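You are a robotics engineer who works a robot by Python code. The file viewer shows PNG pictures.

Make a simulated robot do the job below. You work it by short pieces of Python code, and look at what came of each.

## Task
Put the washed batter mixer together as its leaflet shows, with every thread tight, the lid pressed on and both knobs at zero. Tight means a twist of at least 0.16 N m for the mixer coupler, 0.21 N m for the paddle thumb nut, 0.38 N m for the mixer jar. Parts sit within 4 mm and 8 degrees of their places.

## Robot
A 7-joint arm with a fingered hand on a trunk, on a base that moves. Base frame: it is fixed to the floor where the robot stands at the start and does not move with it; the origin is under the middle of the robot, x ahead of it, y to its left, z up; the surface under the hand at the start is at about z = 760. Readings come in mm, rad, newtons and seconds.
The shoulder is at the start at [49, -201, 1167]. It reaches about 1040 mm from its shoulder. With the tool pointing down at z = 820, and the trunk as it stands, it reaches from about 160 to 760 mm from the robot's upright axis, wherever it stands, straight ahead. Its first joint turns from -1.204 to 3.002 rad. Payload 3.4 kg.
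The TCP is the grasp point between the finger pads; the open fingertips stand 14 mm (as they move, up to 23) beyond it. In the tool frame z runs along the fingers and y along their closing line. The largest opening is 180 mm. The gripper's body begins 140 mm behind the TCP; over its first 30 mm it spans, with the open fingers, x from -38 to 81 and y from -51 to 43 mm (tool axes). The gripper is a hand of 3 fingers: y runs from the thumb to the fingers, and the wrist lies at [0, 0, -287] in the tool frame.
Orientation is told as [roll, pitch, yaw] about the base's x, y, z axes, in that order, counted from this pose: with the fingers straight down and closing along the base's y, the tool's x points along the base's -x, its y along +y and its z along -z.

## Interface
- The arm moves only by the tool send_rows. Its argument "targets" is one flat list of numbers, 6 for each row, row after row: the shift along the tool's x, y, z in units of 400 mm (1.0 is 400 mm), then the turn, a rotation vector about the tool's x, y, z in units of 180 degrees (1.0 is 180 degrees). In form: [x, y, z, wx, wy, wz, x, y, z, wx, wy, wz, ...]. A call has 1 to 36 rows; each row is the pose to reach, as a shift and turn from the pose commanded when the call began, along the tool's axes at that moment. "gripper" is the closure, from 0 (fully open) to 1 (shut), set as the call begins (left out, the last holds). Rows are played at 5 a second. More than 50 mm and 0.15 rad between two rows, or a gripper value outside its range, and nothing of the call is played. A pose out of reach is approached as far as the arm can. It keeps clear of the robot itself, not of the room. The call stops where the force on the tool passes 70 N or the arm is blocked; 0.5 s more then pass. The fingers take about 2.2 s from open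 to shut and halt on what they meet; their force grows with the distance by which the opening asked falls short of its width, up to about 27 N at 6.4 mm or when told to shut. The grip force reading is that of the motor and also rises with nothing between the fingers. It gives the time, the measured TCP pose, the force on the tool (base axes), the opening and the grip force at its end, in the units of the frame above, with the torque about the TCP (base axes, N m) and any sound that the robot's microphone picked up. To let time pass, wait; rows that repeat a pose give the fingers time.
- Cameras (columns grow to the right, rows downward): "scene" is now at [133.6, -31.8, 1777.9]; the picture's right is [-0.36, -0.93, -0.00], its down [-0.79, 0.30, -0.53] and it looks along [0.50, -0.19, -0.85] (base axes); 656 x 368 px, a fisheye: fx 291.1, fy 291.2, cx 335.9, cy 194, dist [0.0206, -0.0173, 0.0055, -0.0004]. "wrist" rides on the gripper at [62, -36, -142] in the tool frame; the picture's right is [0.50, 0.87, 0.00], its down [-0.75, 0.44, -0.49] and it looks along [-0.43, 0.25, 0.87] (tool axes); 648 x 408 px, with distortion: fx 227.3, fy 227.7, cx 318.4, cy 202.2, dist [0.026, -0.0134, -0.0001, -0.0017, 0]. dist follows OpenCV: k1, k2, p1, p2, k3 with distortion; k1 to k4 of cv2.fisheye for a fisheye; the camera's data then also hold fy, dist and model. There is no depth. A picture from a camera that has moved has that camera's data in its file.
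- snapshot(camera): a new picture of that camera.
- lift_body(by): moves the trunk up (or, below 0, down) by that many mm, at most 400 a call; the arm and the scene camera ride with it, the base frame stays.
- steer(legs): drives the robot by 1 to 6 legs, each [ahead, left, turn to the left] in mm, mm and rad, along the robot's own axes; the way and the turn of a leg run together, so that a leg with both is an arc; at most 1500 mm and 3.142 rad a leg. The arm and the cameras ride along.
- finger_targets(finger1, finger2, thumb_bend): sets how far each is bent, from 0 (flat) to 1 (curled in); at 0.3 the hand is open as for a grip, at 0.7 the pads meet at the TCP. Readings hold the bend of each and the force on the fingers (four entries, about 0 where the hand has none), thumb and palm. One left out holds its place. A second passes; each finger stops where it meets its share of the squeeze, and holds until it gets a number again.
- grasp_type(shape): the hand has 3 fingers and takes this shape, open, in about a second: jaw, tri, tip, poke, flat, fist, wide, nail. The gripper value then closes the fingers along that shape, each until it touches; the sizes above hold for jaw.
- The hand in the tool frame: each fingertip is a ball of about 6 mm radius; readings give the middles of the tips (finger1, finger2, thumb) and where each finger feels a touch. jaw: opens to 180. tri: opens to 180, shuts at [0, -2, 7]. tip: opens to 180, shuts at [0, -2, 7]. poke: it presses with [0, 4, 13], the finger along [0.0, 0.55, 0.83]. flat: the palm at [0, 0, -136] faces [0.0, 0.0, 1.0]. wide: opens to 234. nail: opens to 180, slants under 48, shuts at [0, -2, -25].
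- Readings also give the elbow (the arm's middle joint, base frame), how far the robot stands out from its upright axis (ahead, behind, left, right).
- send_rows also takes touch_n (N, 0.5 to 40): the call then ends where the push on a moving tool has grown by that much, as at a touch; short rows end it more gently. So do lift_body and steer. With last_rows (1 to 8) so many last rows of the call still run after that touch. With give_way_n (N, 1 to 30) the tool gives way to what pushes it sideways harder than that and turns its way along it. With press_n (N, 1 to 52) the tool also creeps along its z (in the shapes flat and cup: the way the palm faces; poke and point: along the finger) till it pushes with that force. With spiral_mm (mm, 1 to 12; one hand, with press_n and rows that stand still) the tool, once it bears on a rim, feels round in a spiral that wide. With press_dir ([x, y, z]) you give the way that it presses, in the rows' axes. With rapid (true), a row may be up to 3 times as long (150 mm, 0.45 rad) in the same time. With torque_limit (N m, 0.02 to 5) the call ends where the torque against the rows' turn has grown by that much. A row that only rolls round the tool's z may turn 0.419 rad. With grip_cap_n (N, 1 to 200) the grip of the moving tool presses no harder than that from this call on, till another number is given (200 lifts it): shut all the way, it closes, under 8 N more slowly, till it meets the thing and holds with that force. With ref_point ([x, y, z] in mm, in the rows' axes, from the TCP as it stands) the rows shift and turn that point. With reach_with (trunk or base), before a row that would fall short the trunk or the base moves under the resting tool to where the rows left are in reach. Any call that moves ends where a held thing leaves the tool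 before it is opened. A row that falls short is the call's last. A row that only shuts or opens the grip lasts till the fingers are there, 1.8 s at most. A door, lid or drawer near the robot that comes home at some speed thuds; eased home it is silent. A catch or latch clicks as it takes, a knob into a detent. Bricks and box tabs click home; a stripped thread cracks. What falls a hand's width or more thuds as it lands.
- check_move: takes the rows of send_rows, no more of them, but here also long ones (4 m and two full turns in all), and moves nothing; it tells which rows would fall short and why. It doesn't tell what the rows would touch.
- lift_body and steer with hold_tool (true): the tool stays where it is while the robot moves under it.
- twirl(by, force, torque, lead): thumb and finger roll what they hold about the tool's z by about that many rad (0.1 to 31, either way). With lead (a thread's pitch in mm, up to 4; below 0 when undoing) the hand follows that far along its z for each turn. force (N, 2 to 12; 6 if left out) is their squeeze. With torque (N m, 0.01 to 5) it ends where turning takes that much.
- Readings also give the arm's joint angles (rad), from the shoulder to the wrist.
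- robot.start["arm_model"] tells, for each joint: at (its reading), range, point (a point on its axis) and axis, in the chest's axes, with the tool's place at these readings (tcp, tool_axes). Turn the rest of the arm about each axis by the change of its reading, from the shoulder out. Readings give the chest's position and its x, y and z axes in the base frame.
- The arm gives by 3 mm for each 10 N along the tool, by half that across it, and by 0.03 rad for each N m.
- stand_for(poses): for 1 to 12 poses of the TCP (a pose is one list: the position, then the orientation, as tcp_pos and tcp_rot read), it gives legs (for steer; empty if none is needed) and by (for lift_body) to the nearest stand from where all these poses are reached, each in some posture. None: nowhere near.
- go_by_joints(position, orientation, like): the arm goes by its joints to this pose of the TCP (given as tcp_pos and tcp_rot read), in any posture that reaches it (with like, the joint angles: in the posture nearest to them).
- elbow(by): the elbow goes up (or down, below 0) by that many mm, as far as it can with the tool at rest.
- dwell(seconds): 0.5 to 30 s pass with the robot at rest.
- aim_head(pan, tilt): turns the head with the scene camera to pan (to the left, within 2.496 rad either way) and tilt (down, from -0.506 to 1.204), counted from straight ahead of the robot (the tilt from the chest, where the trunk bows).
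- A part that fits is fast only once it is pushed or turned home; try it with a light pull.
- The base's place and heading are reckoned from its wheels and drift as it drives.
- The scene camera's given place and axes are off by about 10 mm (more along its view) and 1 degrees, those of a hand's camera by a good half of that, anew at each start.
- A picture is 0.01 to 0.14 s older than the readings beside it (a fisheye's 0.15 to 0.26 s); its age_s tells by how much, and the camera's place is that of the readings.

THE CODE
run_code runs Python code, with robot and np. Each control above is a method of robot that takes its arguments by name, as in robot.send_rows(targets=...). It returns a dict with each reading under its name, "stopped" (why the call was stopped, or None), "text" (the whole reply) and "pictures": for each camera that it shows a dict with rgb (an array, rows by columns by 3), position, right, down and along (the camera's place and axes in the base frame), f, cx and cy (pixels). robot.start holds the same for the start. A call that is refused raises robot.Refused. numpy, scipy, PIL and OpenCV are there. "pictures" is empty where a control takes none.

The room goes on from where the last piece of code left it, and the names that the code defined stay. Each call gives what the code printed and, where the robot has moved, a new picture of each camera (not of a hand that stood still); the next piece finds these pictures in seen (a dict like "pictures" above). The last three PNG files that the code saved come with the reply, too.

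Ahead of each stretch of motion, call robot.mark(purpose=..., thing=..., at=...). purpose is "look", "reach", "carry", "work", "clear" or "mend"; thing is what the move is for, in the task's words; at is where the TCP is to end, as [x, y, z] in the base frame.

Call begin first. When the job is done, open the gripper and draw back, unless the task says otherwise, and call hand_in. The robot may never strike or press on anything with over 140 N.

Request:
begin()

```text
The code runs in /workdir/runs/start0.
t: 0.0
tcp_pos: [423.1, 49.1, 1115.8]
tcp_rot: [0.001, 0.002, 0.0]
force: [1.0, 1.1, 0.2]
wrist_torque: [0.02, -0.01, -0.02]
finger_gap: 179.9
finger_force: 0.1
shape: jaw
bend: [0.3, 0.3, 0.3]
finger forces: [0.0, 0.0, 0.0, 0.1, 0.0, 0.0]
fingertips: [[82.8, 48.2, 7.1], [-82.5, 47.5, 6.7], [-0.7, -95.6, 7.1]]
joint angles: [1.948, 0.293, -1.292, 1.641, -1.264, 1.901, 3.007]
elbow: [408.4, -284.0, 1281.1]
trunk travel left (down, up): [-275.0, 267.0]
robot x, y, heading: [-1.8, 1.6, -0.001]
stands out: [532.0, 256.0, 238.0, 358.0]
chest position: [33.8, -2.5, 1167.5]
chest axes: [[0.9951, 0.0002, -0.0994], [0.0, 1.0, 0.0024], [0.0994, -0.0024, 0.995]]
head pan, tilt: [-0.365, 1.005]
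at 0 s; pictures: scene, wrist
```

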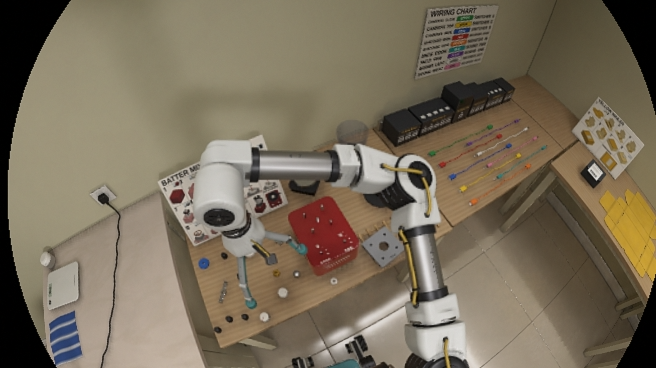

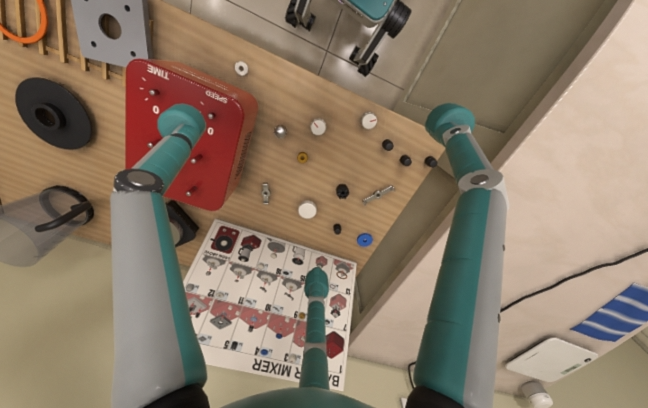

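```python
import cv2, os
from PIL import Image
print(robot.start.keys())
print(robot.start['text'])
P=robot.start['pictures']
for k,v in P.items():
    print(k,{a:(b if a!='rgb' else b.shape) for a,b in v.items()})
print(robot.start['arm_model'])
def save(img,name,s=1,box=None):
    if box is not None:
        x0,y0,x1,y1=box; img=img[y0:y1,x0:x1]
    im=cv2.resize(np.ascontiguousarray(img),None,fx=s,fy=s,interpolation=cv2.INTER_CUBIC)
    Image.fromarray(im).save(name)
save(P['wrist']['rgb'][::-1,::-1],'a.png',3)
save(P['scene']['rgb'],'b.png',4,(140,100,460,360))
print(os.getcwd())
```

```text
dict_keys(['stopped', 'text', 't', 'tcp_pos', 'tcp_rot', 'force', 'wrist_torque', 'finger_gap', 'finger_force', 'shape', 'bend', 'finger forces', 'fingertips', 'joint angles', 'elbow', 'trunk travel left (down, up)', 'robot x, y, heading', 'stands out', 'chest position', 'chest axes', 'head pan, tilt', 'pictures', 'arm_model'])
t: 0.0
tcp_pos: [423.1, 49.1, 1115.8]
tcp_rot: [0.001, 0.002, 0.0]
force: [1.0, 1.1, 0.2]
wrist_torque: [0.02, -0.01, -0.02]
finger_gap: 179.9
finger_force: 0.1
shape: jaw
bend: [0.3, 0.3, 0.3]
finger forces: [0.0, 0.0, 0.0, 0.1, 0.0, 0.0]
fingertips: [[82.8, 48.2, 7.1], [-82.5, 47.5, 6.7], [-0.7, -95.6, 7.1]]
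joint angles: [1.948, 0.293, -1.292, 1.641, -1.264, 1.901, 3.007]
elbow: [408.4, -284.0, 1281.1]
trunk travel left (down, up): [-275.0, 267.0]
robot x, y, heading: [-1.8, 1.6, -0.001]
stands out: [532.0, 256.0, 238.0, 358.0]
chest position: [33.8, -2.5, 1167.5]
chest axes: [[0.9951, 0.0002, -0.0994], [0.0, 1.0, 0.0024], [0.0994, -0.0024, 0.995]]
head pan, tilt: [-0.365, 1.005]
scene {'position': array([ 133.6,  -31.8, 1777.9]), 'right': array([-3.566e-01, -9.343e-01, -9.000e-04]), 'down': array([-0.7909,  0.3024, -0.532 ]), 'along': array([ 0.4973, -0.189 , -0.8468]), 'f': 291.1, 'cx': 335.9, 'cy': 194.0, 'fy': 291.2, 'dist': array([ 0.0206, -0.0173,  0.0055, -0.0004]), 'model': 'fisheye', 'age_s': 0.171, 'rgb': (368, 656, 3)}
wrist {'position': array([ 361.1,   13.7, 1257.1]), 'right': array([-0.4995,  0.8663,  0.0024]), 'down': array([0.7543, 0.4336, 0.493 ]), 'along': array([ 0.426 ,  0.2481, -0.8701]), 'f': 227.3, 'cx': 318.4, 'cy': 202.2, 'fy': 227.7, 'dist': array([ 0.026 , -0.0134, -0.0001, -0.0017,  0.    ]), 'model': 'radial', 'age_s': 0.025, 'rgb': (408, 648, 3)}
{'at': [1.94709, 0.29252, -1.29172, 1.64043, -1.26449, 1.89979, 3.00755], 'range': [[-1.15192, 2.96706], [-0.40143, 2.56563], [-2.56563, 2.56563], [0.03491, 2.51327], [-2.86234, 2.86234], [-2.00713, 2.00713], [-3.00197, 3.00197]], 'point': [[15.7, -123.3, 0.6], [15.7, -198.2, 0.8], [118.3, -231.4, 41.8], [362.8, -279.3, 149.1], [402.2, -179.7, 198.9], [359.3, 56.0, 272.1], [364.9, 55.8, 217.4]], 'axis': [[-0.0002, -1.0, 0.0024], [0.3708, -0.0023, -0.9287], [0.8892, -0.2877, 0.3557], [-0.4303, -0.2617, 0.8639], [0.0932, 0.9391, 0.3309], [-0.9858, 0.1336, -0.1015], [0.1019, -0.0037, -0.9948]], 'slides': [False, False, False, False, False, False, False], 'tcp': [388.6, 54.9, -13.6], 'tool_axes': [[-0.9948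, -0.0001, -0.1019], [0.0003, 1.0, -0.0037], [0.1019, -0.0037, -0.9948]]}
/workdir/runs/start0
at 0 s; pictures: a.png, b.png
```

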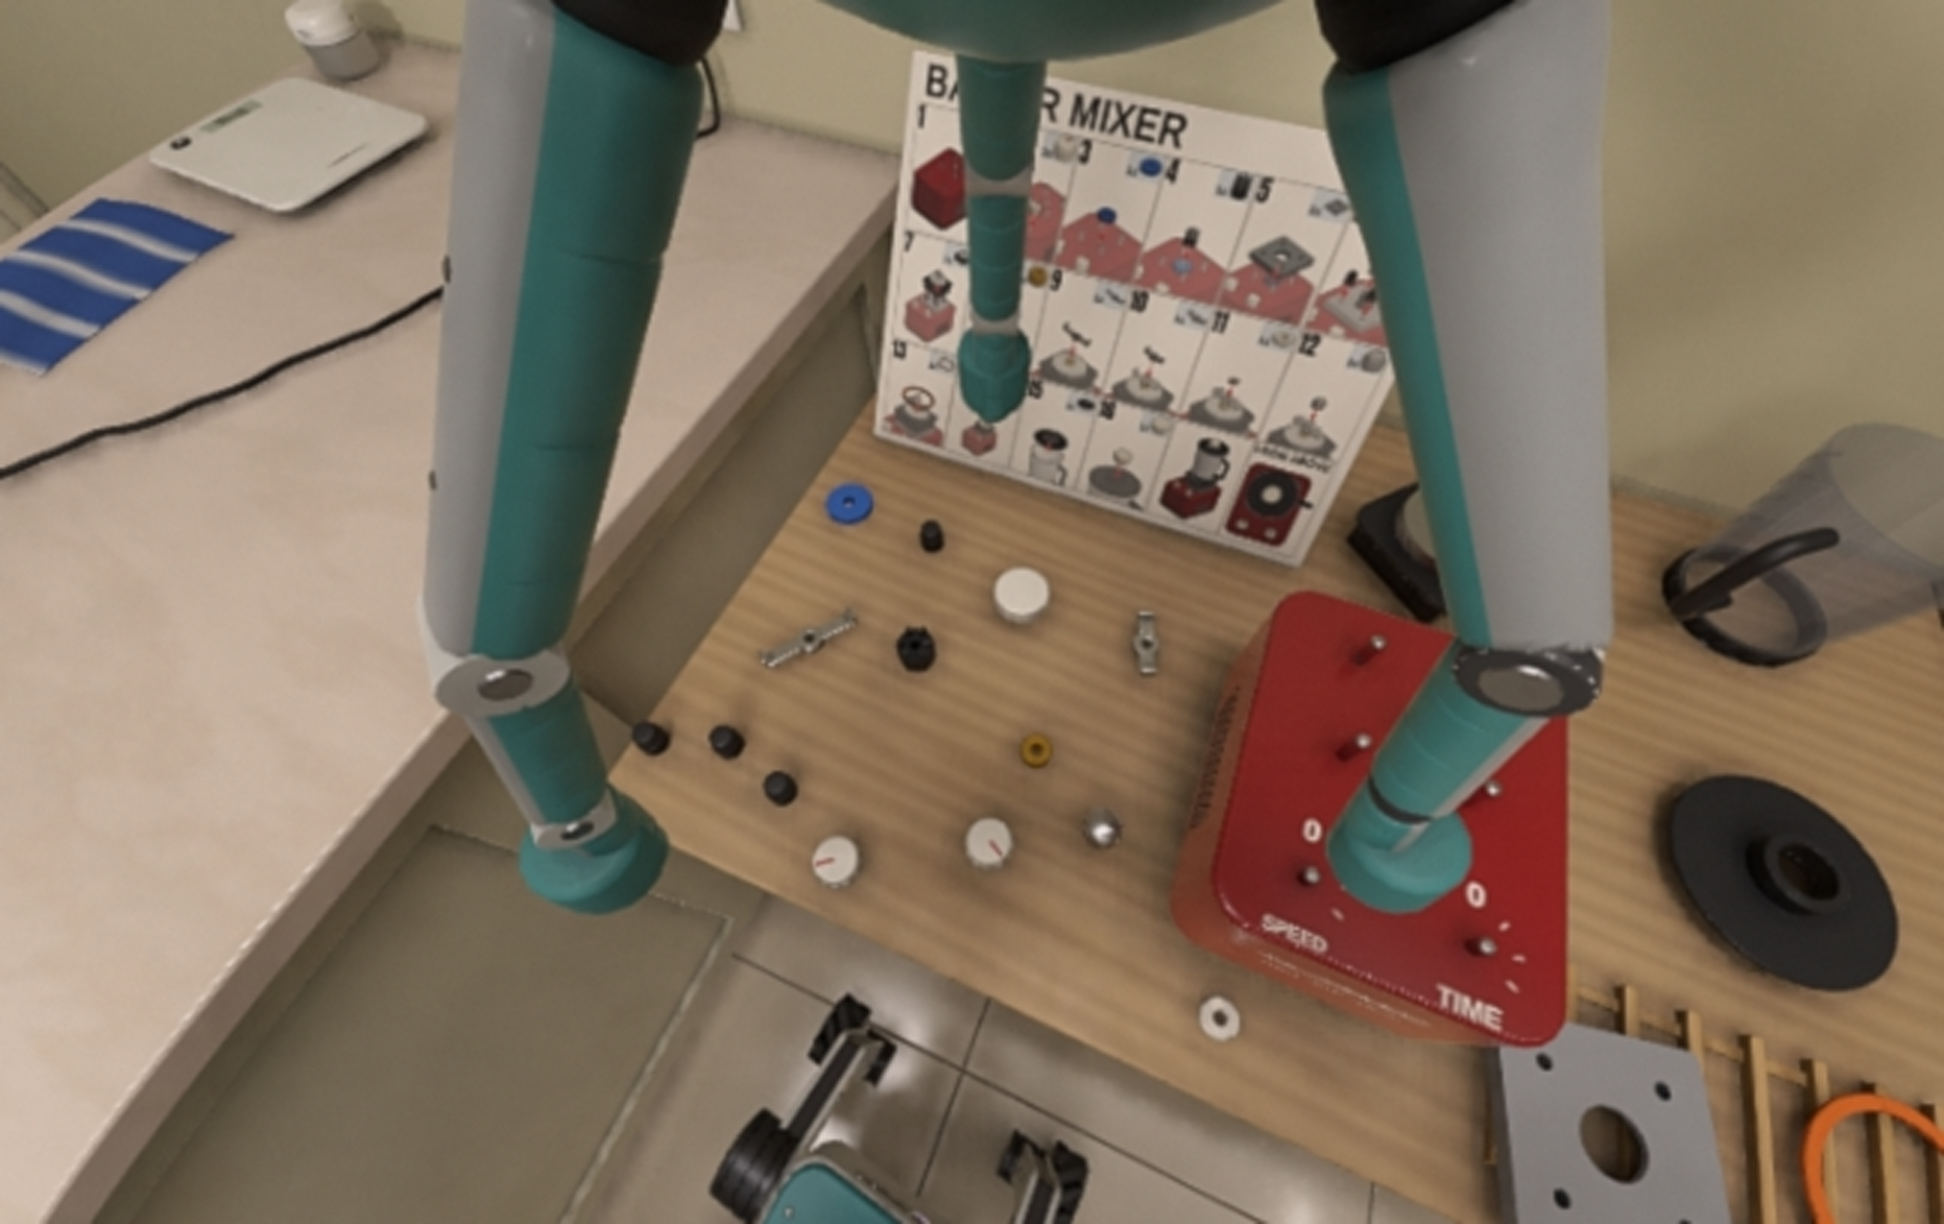

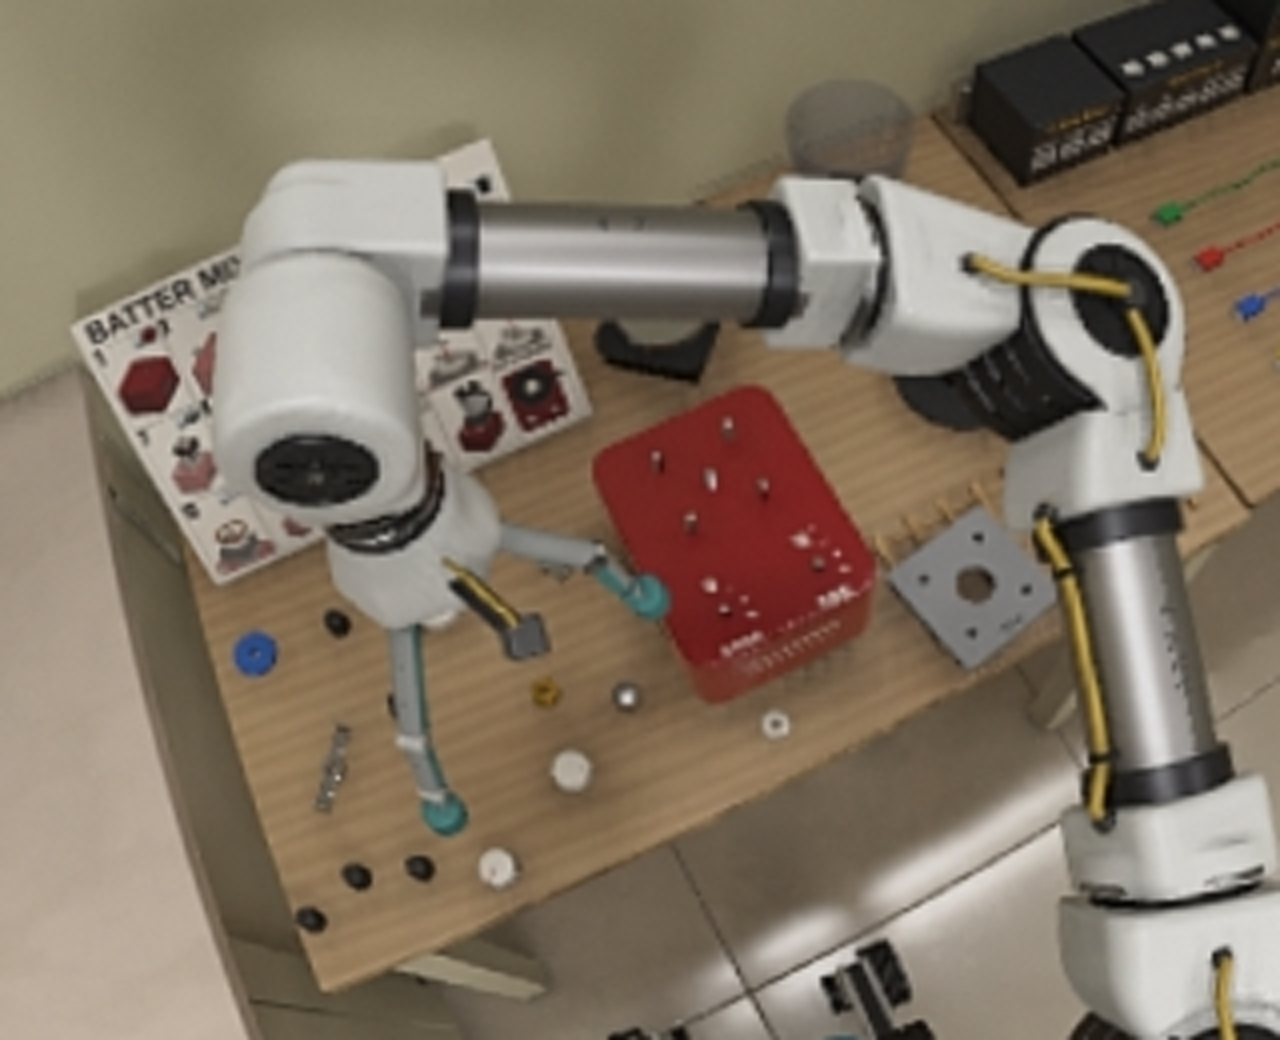

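```python
from scipy.spatial.transform import Rotation as Rot
R0=np.diag([-1.,1.,-1.])
def Rof(rpy): return Rot.from_euler('xyz',rpy).as_matrix()@R0
def rpyof(R): return Rot.from_matrix(R@R0.T).as_euler('xyz')
def Kof(c): return np.array([[c['f'],0,c['cx']],[0,c.get('fy',c['f']),c['cy']],[0,0,1.]])
def Rc(c): return np.array([c['right'],c['down'],c['along']],float).T
def ray(c,u,v):
    p=np.array([[[u,v]]],float)
    if c['model']=='fisheye': n=cv2.fisheye.undistortPoints(p,Kof(c),np.array(c['dist']))[0,0]
    else: n=cv2.undistortPointsIter(p,Kof(c),np.array(c['dist']),None,None,(cv2.TERM_CRITERIA_COUNT|cv2.TERM_CRITERIA_EPS,50,1e-9))[0,0]
    d=Rc(c)@np.array([n[0],n[1],1.]); return d/np.linalg.norm(d)
def onz(c,u,v,z):
    d=ray(c,u,v); o=np.array(c['position']); return o+d*(z-o[2])/d[2]
def proj(c,X):
    X=np.atleast_2d(np.array(X,float)); Y=(X-np.array(c['position']))@Rc(c)
    if c['model']=='fisheye': p=cv2.fisheye.projectPoints(Y[None],np.zeros(3),np.zeros(3),Kof(c),np.array(c['dist']))[0][0]
    else: p=cv2.projectPoints(Y,np.zeros(3),np.zeros(3),Kof(c),np.array(c['dist']))[0][:,0]
    return p
def tri(obs):
    A=np.zeros((3,3));b=np.zeros(3)
    for c,u,v in obs:
        d=ray(c,u,v);M=np.eye(3)-np.outer(d,d);A+=M;b+=M@np.array(c['position'])
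    X=np.linalg.solve(A,b)
    return X,[np.round(proj(c,X)[0]-[u,v],1) for c,u,v in obs]
np.set_printoptions(precision=1,suppress=True,linewidth=150)
S0=P['scene'];W0=P['wrist']
def wa(x,y): return (647-((x+.5)/3-.5),407-((y+.5)/3-.5))
def sb(x,y): return (140+(x+.5)/4-.5,100+(y+.5)/4-.5)
pts={'blue':((849,502),(255,653)),'blk_post':((931,535),(337,622)),'padL':((809,639),(334,768)),'n1':((650,738),(311,918)),'n2':((725,742),(357,876)),'n3':((780,788),(420,868)),
'knobA':((835,860),(497,867)),'knobB':((989,842),(571,770)),'brass':((1036,749),(545,692)),'dome':((1102,828),(626,696)),'washer':((1219,1017),(775,724)),
'stud1':((1377,643),(657,457)),'stud2':((1362,742),(690,518)),'shaftS':((1310,876),(725,609)),'shaftT':((1486,946),(818,564)),'platehole':((1613,1143),(974,584)),
'leafBL':((876,436),(219,584)),'leafBR':((1299,566),(591,412)),'leafTL':((915,52),(72,322)),'tablecorner':((609,775),(325,992))}
for k,(a,b) in pts.items():
    X,e=tri([(W0,*wa(*a)),(S0,*sb(*b))]); print(k,X,e,onz(W0,*wa(*a),765),onz(S0,*sb(*b),765))
st=robot.start
R=Rof(st['tcp_rot']);
for t in st['fingertips']: print(proj(W0,np.array(st['tcp_pos'])+R@np.array(t)))
```

```text
blue [641.  337.6 743.8] [array([ 3.2, -3.1]), array([ 0. , -3.1])] [642.3 322.9 765. ] [617.8 332.5 765. ]
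blk_post [625.4 233.1 784.1] [array([ 3.8, -2.7]), array([ 0.5, -3. ])] [648.3 238.  765. ] [623.2 242.7 765. ]
padL [521.2 303.1 689.5] [array([ 1.5, -4.2]), array([-1.5, -2.7])] [510.9 268.5 765. ] [482.4 276.6 765. ]
n1 [381.1 371.6 672.2] [array([ 0.1, -3.7]), array([-1.9, -1.6])] [384.4 320.7 765. ] [352.7 332.2 765. ]
n2 [412.6 318.2 659.1] [array([-0. , -3.6]), array([-1.9, -1.6])] [409.9 269.9 765. ] [378.6 279.5 765. ]
n3 [408.8 261.8 625.5] [array([-0.5, -3.2]), array([-1.9, -1.1])] [403.1 212.3 765. ] [369.6 220.6 765. ]
knobA [387.3 187.1 605.2] [array([-0.9, -1.7]), array([-1.3, -0.3])] [382.7 148.2 765. ] [350.4 153.2 765. ]
knobB [498.4  92.8 460.4] [array([0.1, 0.1]), array([ 0.1, -0. ])] [445.9  62.3 765. ] [414.1  64.3 765. ]
brass [ 832.2  161.6 -194.4] [array([-0.4, -0.5]), array([-0.6, -0. ])] [521.3  65.2 765. ] [491.7  65.6 765. ]
dome [556.8  -3.  502.9] [array([ 3., -1.]), array([ 0.9, -2. ])] [493.9  -1.7 765. ] [463.6  -3.6 765. ]
washer [ 435.4 -138.   635.5] [array([ 4.2, -2.1]), array([ 0.7, -2.6])] [ 427.  -111.9  765. ] [ 392.9 -120.2  765. ]
stud1 [608.8 -89.2 921.5] [array([-1.8, -5.2]), array([-2.2, -1.3])] [ 735.9 -129.9  765. ] [ 686.9 -106.3  765. ]
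stud2 [ 556.8 -100.7  903.1] [array([ 0. , -6.2]), array([-1.9, -2.2])] [ 647.4 -141.5  765. ] [ 612.2 -115.7  765. ]
shaftS [ 496.5 -110.9  840.6] [array([ 3.5, -6. ]), array([-0.9, -3.3])] [ 535.7 -136.2  765. ] [ 512.3 -115.9  765. ]
shaftT [ 504.8 -198.7  849.1] [array([ 3.2, -7.3]), array([-1.2, -3.4])] [ 550.5 -245.4  765. ] [ 523.9 -212.9  765. ]
platehole [ 482.3 -363.4  705.9] [array([ 3.7, -5.4]), array([-0.6, -3. ])] [ 480.5 -327.5  765. ] [ 451.1 -342.   765. ]
leafBL [722.1 361.4 749.4] [array([ 3., -2.]), array([ 0.5, -2.5])] [721.7 347.6 765. ] [702.8 359.4 765. ]
leafBR [735.5 -52.4 810.4] [array([-1.6, -2. ]), array([-1.4, -0.3])] [777.5 -53.7 765. ] [760.3 -58.6 765. ]
leafTL [ 881.2  385.1 1008.4] [array([ 2.4, -0.8]), array([ 0.9, -1.2])] [1401.8  743.1  765. ] [1111.7  522.   765. ]
tablecorner [326.8 406.5 613.7] [array([ 0.6, -8.4]), array([-4.3, -3.7])] [348.8 326.6 765. ] [284.8 337.  765. ]
[[452.3 116.7]]
[[317.6 280. ]]
[[181.5 117.2]]
at 0 s; pictures: none, as the robot has not moved
```

```python
import pickle,time
LOG=[]   # pictures with readings
cur=dict(robot.start)
def upd(r):
    global cur
    if 'tcp_pos' in r: cur=r
    return r
def pose(): return np.array(cur['tcp_pos'],float),Rof(cur['tcp_rot'])
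def Rz(a): return Rot.from_euler('z',a).as_matrix()
def Ry(a): return Rot.from_euler('y',a).as_matrix()
def Rx(a): return Rot.from_euler('x',a).as_matrix()
def Rdown(yaw): return Rz(yaw)@R0
def row(p0,Ra,p,R):
    return list(Ra.T@(p-p0)/400)+list(Rot.from_matrix(Ra.T@R).as_rotvec()/np.pi)
def path(wps,step=42,astep=0.13,start=None):
    p,R=start or pose(); out=[]
    for w in wps:
        q=np.array(w[0],float); Q=w[1] if len(w)>1 and w[1] is not None else R
        s=w[2] if len(w)>2 else step
        rv=Rot.from_matrix(R.T@Q).as_rotvec()
        n=int(max(1,np.ceil(np.linalg.norm(q-p)/s-1e-6),np.ceil(np.linalg.norm(rv)/astep-1e-6)))
        for i in range(1,n+1): out.append((p+(q-p)*i/n,R@Rot.from_rotvec(rv*i/n).as_matrix()))
        p,R=q,Q
    return out
def rows(ps):
    p0,Ra=pose(); return [float(x) for p,R in ps for x in row(p0,Ra,p,R)]
def brief(r):
    ks=['t','tcp_pos','tcp_rot','force','wrist_torque','finger_gap','finger_force','finger forces','joint angles']
    print('stopped:',r.get('stopped'),'|',' '.join(f"{k}={r[k]}" for k in ks if k in r))
    for l in r['text'].split('\n'):
        if l.split(':')[0] not in ks+['shape','bend','fingertips','elbow','trunk travel left (down, up)','robot x, y, heading','stands out','chest position','chest axes','head pan, tilt']: print('   >',l)
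def go(wps,step=42,astep=0.13,**kw):
    ps=path(wps,step,astep)
    assert len(ps)<=36,len(ps)
    r=upd(robot.send_rows(targets=rows(ps),**kw)); brief(r); return r
def chk(wps):
    ps=path(wps,step=100,astep=0.5)
    r=robot.check_move(targets=rows(ps)); print(r['text']); return r
def snap(cam='wrist'):
    r=robot.snapshot(camera=cam); c=dict(r['pictures'][cam]); c['tcp']=pose(); c['cam']=cam; c['tips']=cur['fingertips']; LOG.append(c); print('pic',len(LOG)-1,cam); return c
W0=dict(W0);W0['tcp']=pose();W0['cam']='wrist';W0['tips']=cur['fingertips'];LOG.append(W0)
S0=dict(S0);S0['tcp']=pose();S0['cam']='scene';S0['tips']=cur['fingertips'];LOG.append(S0)
AM=robot.start['arm_model']
def fk(q,chest=None):
    T=np.eye(4)
    for i in range(7):
        a=np.array(AM['axis'][i]);a/=np.linalg.norm(a);p=np.array(AM['point'][i])
        Ri=Rot.from_rotvec(a*(q[i]-AM['at'][i])).as_matrix();Ti=np.eye(4);Ti[:3,:3]=Ri;Ti[:3,3]=p-Ri@p;T=T@Ti
    p=T[:3,:3]@np.array(AM['tcp'])+T[:3,3];R=T[:3,:3]@np.array(AM['tool_axes']).T
    C=np.array(cur['chest axes']).T;c=np.array(cur['chest position'])
    return c+C@p,C@R
print(fk(cur['joint angles']))
for nm,uv in {'jarbottom':(1745,600),'lid':(1790,880),'jarbase':(1420,545),'ring':(1880,1170),'white':(1021,594),'coupler':(916,648),'padS':(1146,643)}.items(): print(nm,onz(W0,*wa(*uv),770))
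CAMP=np.array([62,-36,-142.]);CAMA=np.array([-0.43,0.25,0.87])
for yaw,pit in [(0,-0.45),(-0.3,-0.45)]:
    R=Ry(pit)@Rdown(yaw); print(R@CAMA)
    for cam in ([620,200,1050],[640,60,1050]):
        p=np.array(cam)-R@CAMP; print(p,[p+R@np.array(t) for t in cur['fingertips']]); chk([(p,R)])
```

```text
(array([ 419. ,   51.9, 1115.7]), array([[-1., -0.,  0.],
       [-0.,  1., -0.],
       [-0., -0., -1.]]))
jarbottom [ 920.  -375.7  770. ]
lid [ 690.3 -409.8  770. ]
jarbase [ 845.5 -135.6  770. ]
ring [ 538.9 -463.2  770. ]
white [631.6 138.1 770. ]
coupler [545.5 186.7 770. ]
padS [641.1  29.5 770. ]
[ 0.8  0.2 -0.6]
[737.6 236.  949.1] [array([666.1, 284.2, 906.7]), array([814.8, 283.5, 979. ]), array([741.3, 140.4, 943. ])]
every row is in reach
fingertips at the last pose, as now bent (base frame): [[664.0, 285.0, 907.0], [814.0, 285.0, 979.0], [739.0, 141.0, 943.0]]
[757.6  96.  949.1] [array([686.1, 144.2, 906.7]), array([834.8, 143.5, 979. ]), array([761.3,   0.4, 943. ])]
every row is in reach
fingertips at the last pose, as now bent (base frame): [[684.0, 145.0, 907.0], [834.0, 145.0, 979.0], [759.0, 1.0, 943.0]]
[ 0.8  0.1 -0.6]
[744.7 216.1 952.5] [array([689.4, 286.6, 917.9]), array([831.2, 237.1, 986.9]), array([722.9, 124.5, 934.1])]
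every row is in reach
fingertips at the last pose, as now bent (base frame): [[687.0, 288.0, 918.0], [830.0, 239.0, 987.0], [721.0, 126.0, 934.0]]
[764.7  76.1 952.5] [array([709.4, 146.6, 917.9]), array([851.2,  97.1, 986.9]), array([742.9, -15.5, 934.1])]
every row is in reach
fingertips at the last pose, as now bent (base frame): [[707.0, 148.0, 918.0], [850.0, 99.0, 987.0], [741.0, -14.0, 934.0]]
at 0 s; pictures: scene, wrist
```

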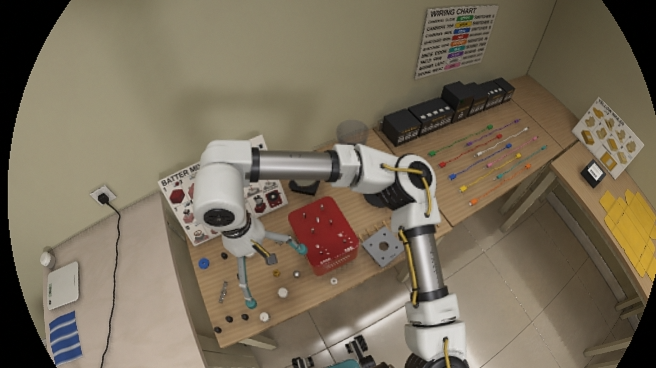

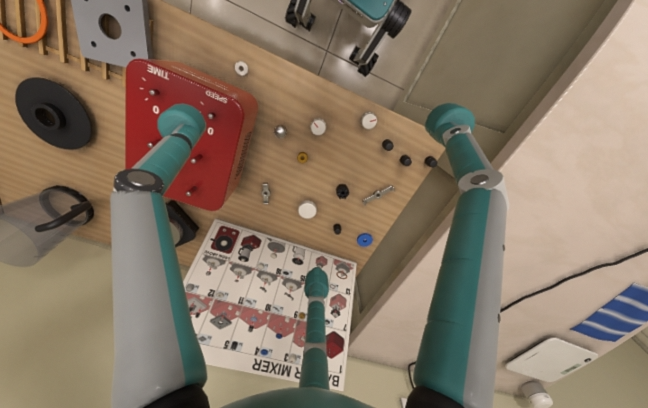

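```python
R=Ry(-0.6)@Rdown(-0.3); cam=np.array([590,200,1035.]); p=cam-R@CAMP
print(p,R@CAMA,[p+R@np.array(t) for t in cur['fingertips']])
robot.mark(purpose='look',thing='leaflet',at=list(p))
go([(p,R)])
c=snap(); s=snap('scene')
save(c['rgb'][::-1,::-1],'a.png',3)
save(s['rgb'],'b.png',4,(140,100,480,360))
```

```text
[727.8 216.1 957.3] [ 0.9  0.1 -0.4] [array([678.3, 286.6, 914.8]), array([ 808.3,  237.1, 1004.2]), array([709.1, 124.5, 935.8])]
stopped: None | t=3.5 tcp_pos=[723.6, 215.7, 959.3] tcp_rot=[0.196, -0.571, -0.356] force=[-0.4, 0.5, -1.3] wrist_torque=[-0.01, -0.01, 0.01] finger_gap=179.9 finger_force=0.1 finger forces=[0.0, 0.0, 0.1, 0.0, 0.0, 0.1] joint angles=[1.759, -0.143, -1.522, 0.972, -2.065, 1.393, 3.018]
   > joints allow a turn about the tool's z of: [0.0, -5.934]
pic 2 wrist
pic 3 scene
at 3 s; pictures: scene, wrist, a.png, b.png
```

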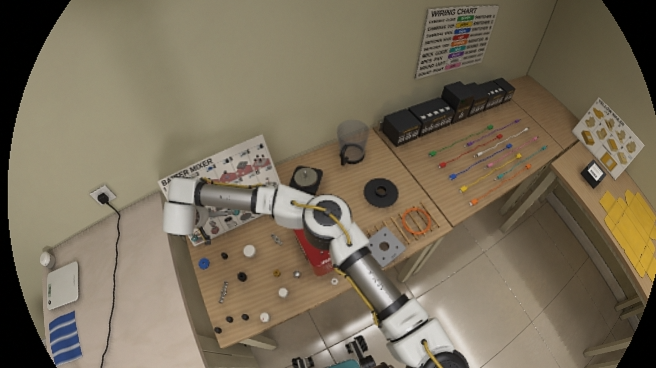

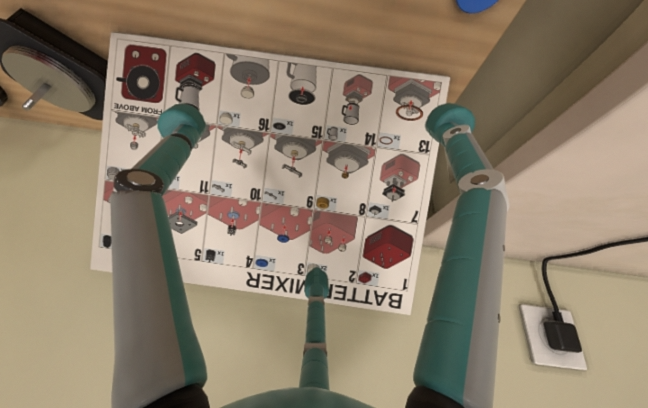

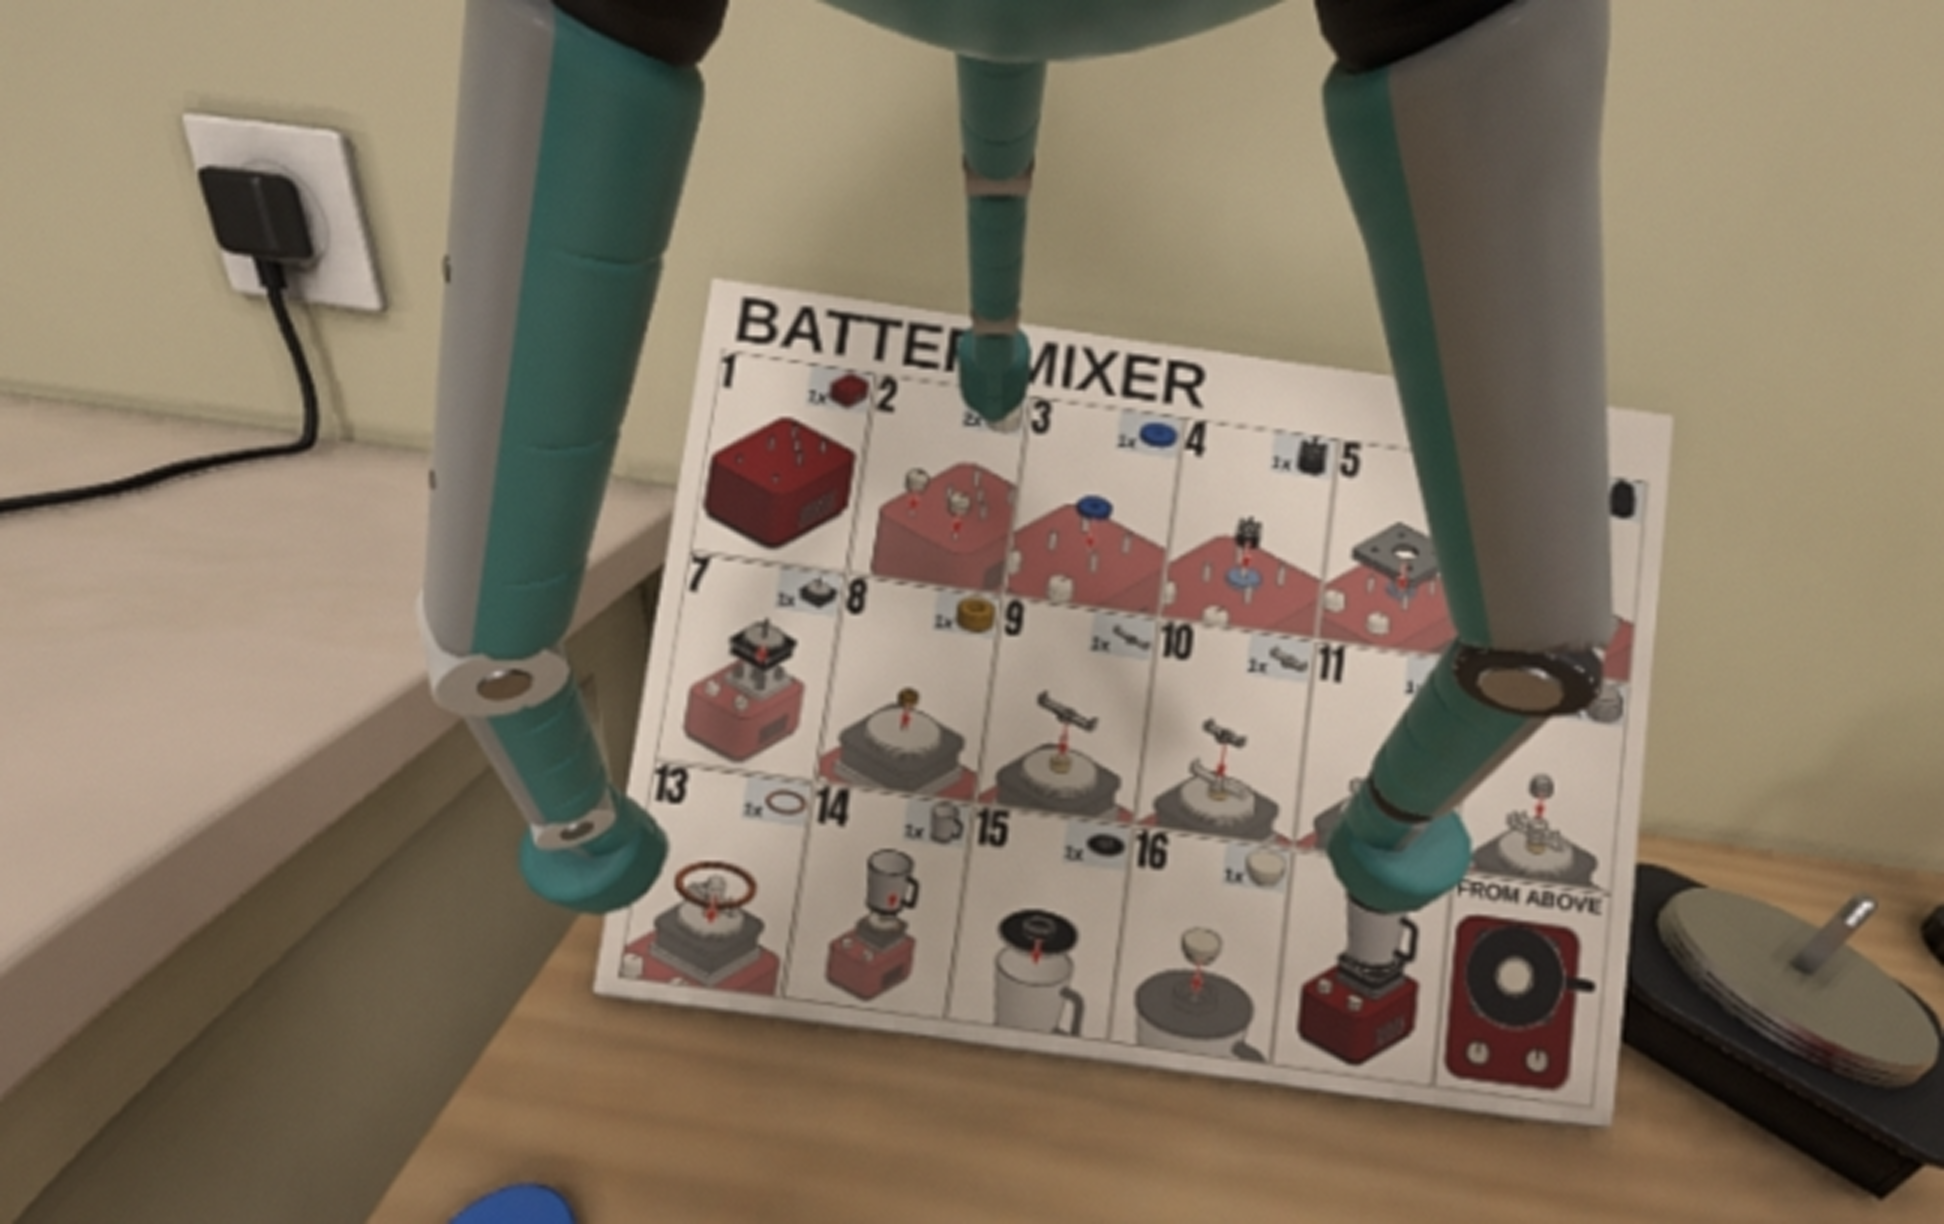

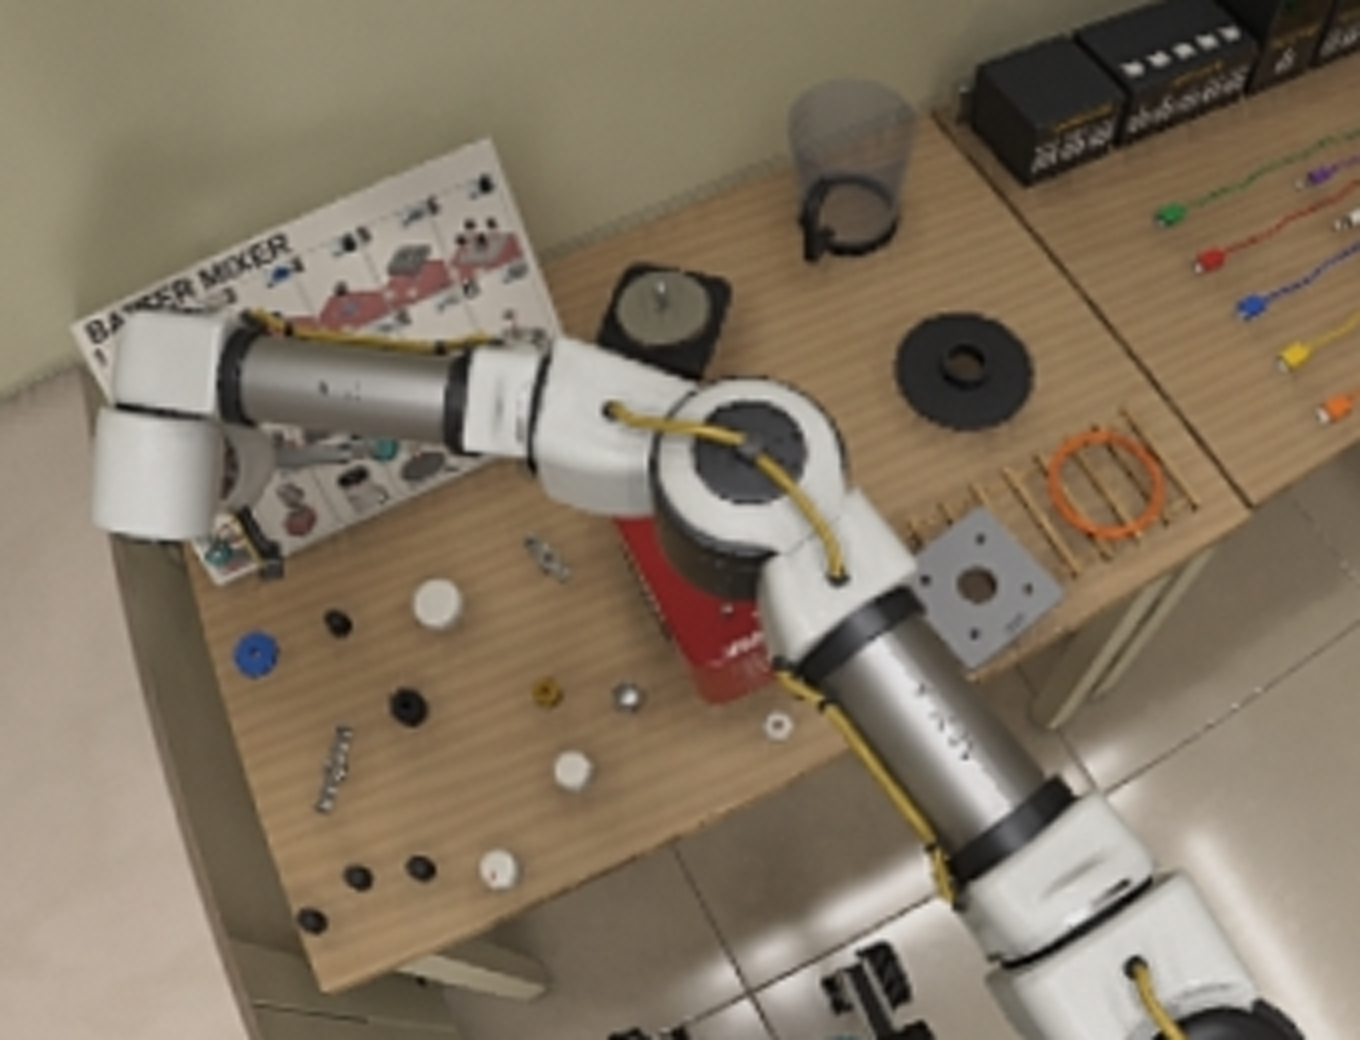

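```python
c2=LOG[2]
for k,a,b in [('BL',(876,436),(594,992)),('BR',(1299,566),(1610,1124)),('TL',(915,52),(712,279)),('blue3',(1106,215),(1094,507)),('cap16',(1122,458),(1201,945)),('top',(1271,494),(1515,976))]:
    print(k,*tri([(W0,*wa(*a)),(c2,*wa(*b))]))
im=c2['rgb'][::-1,::-1]
save(im,'a.png',7,(215,110,400,270))
save(im,'b.png',7,(195,225,440,360))
save(im,'c.png',7,(370,130,565,380))
```

```text
BL [771.2 391.2 698.5] [array([-0.5, -0.1]), array([ 1.3, -0.2])]
BR [792.2 -55.9 756.1] [array([-1.2,  1.8]), array([-0. , -5.1])]
TL [ 863.7  364.4 1019.4] [array([-0.6, -0.2]), array([1.2, 0.5])]
blue3 [852.5 196.1 957.5] [array([0.4, 1.1]), array([-0.9, -1.8])]
cap16 [789.6 120.8 800.8] [array([-1. ,  2.1]), array([ 0.7, -5.3])]
top [810.   -5.9 805.4] [array([-1.,  2.]), array([-0.2, -4.9])]
at 3 s; pictures: a.png, b.png, c.png
```

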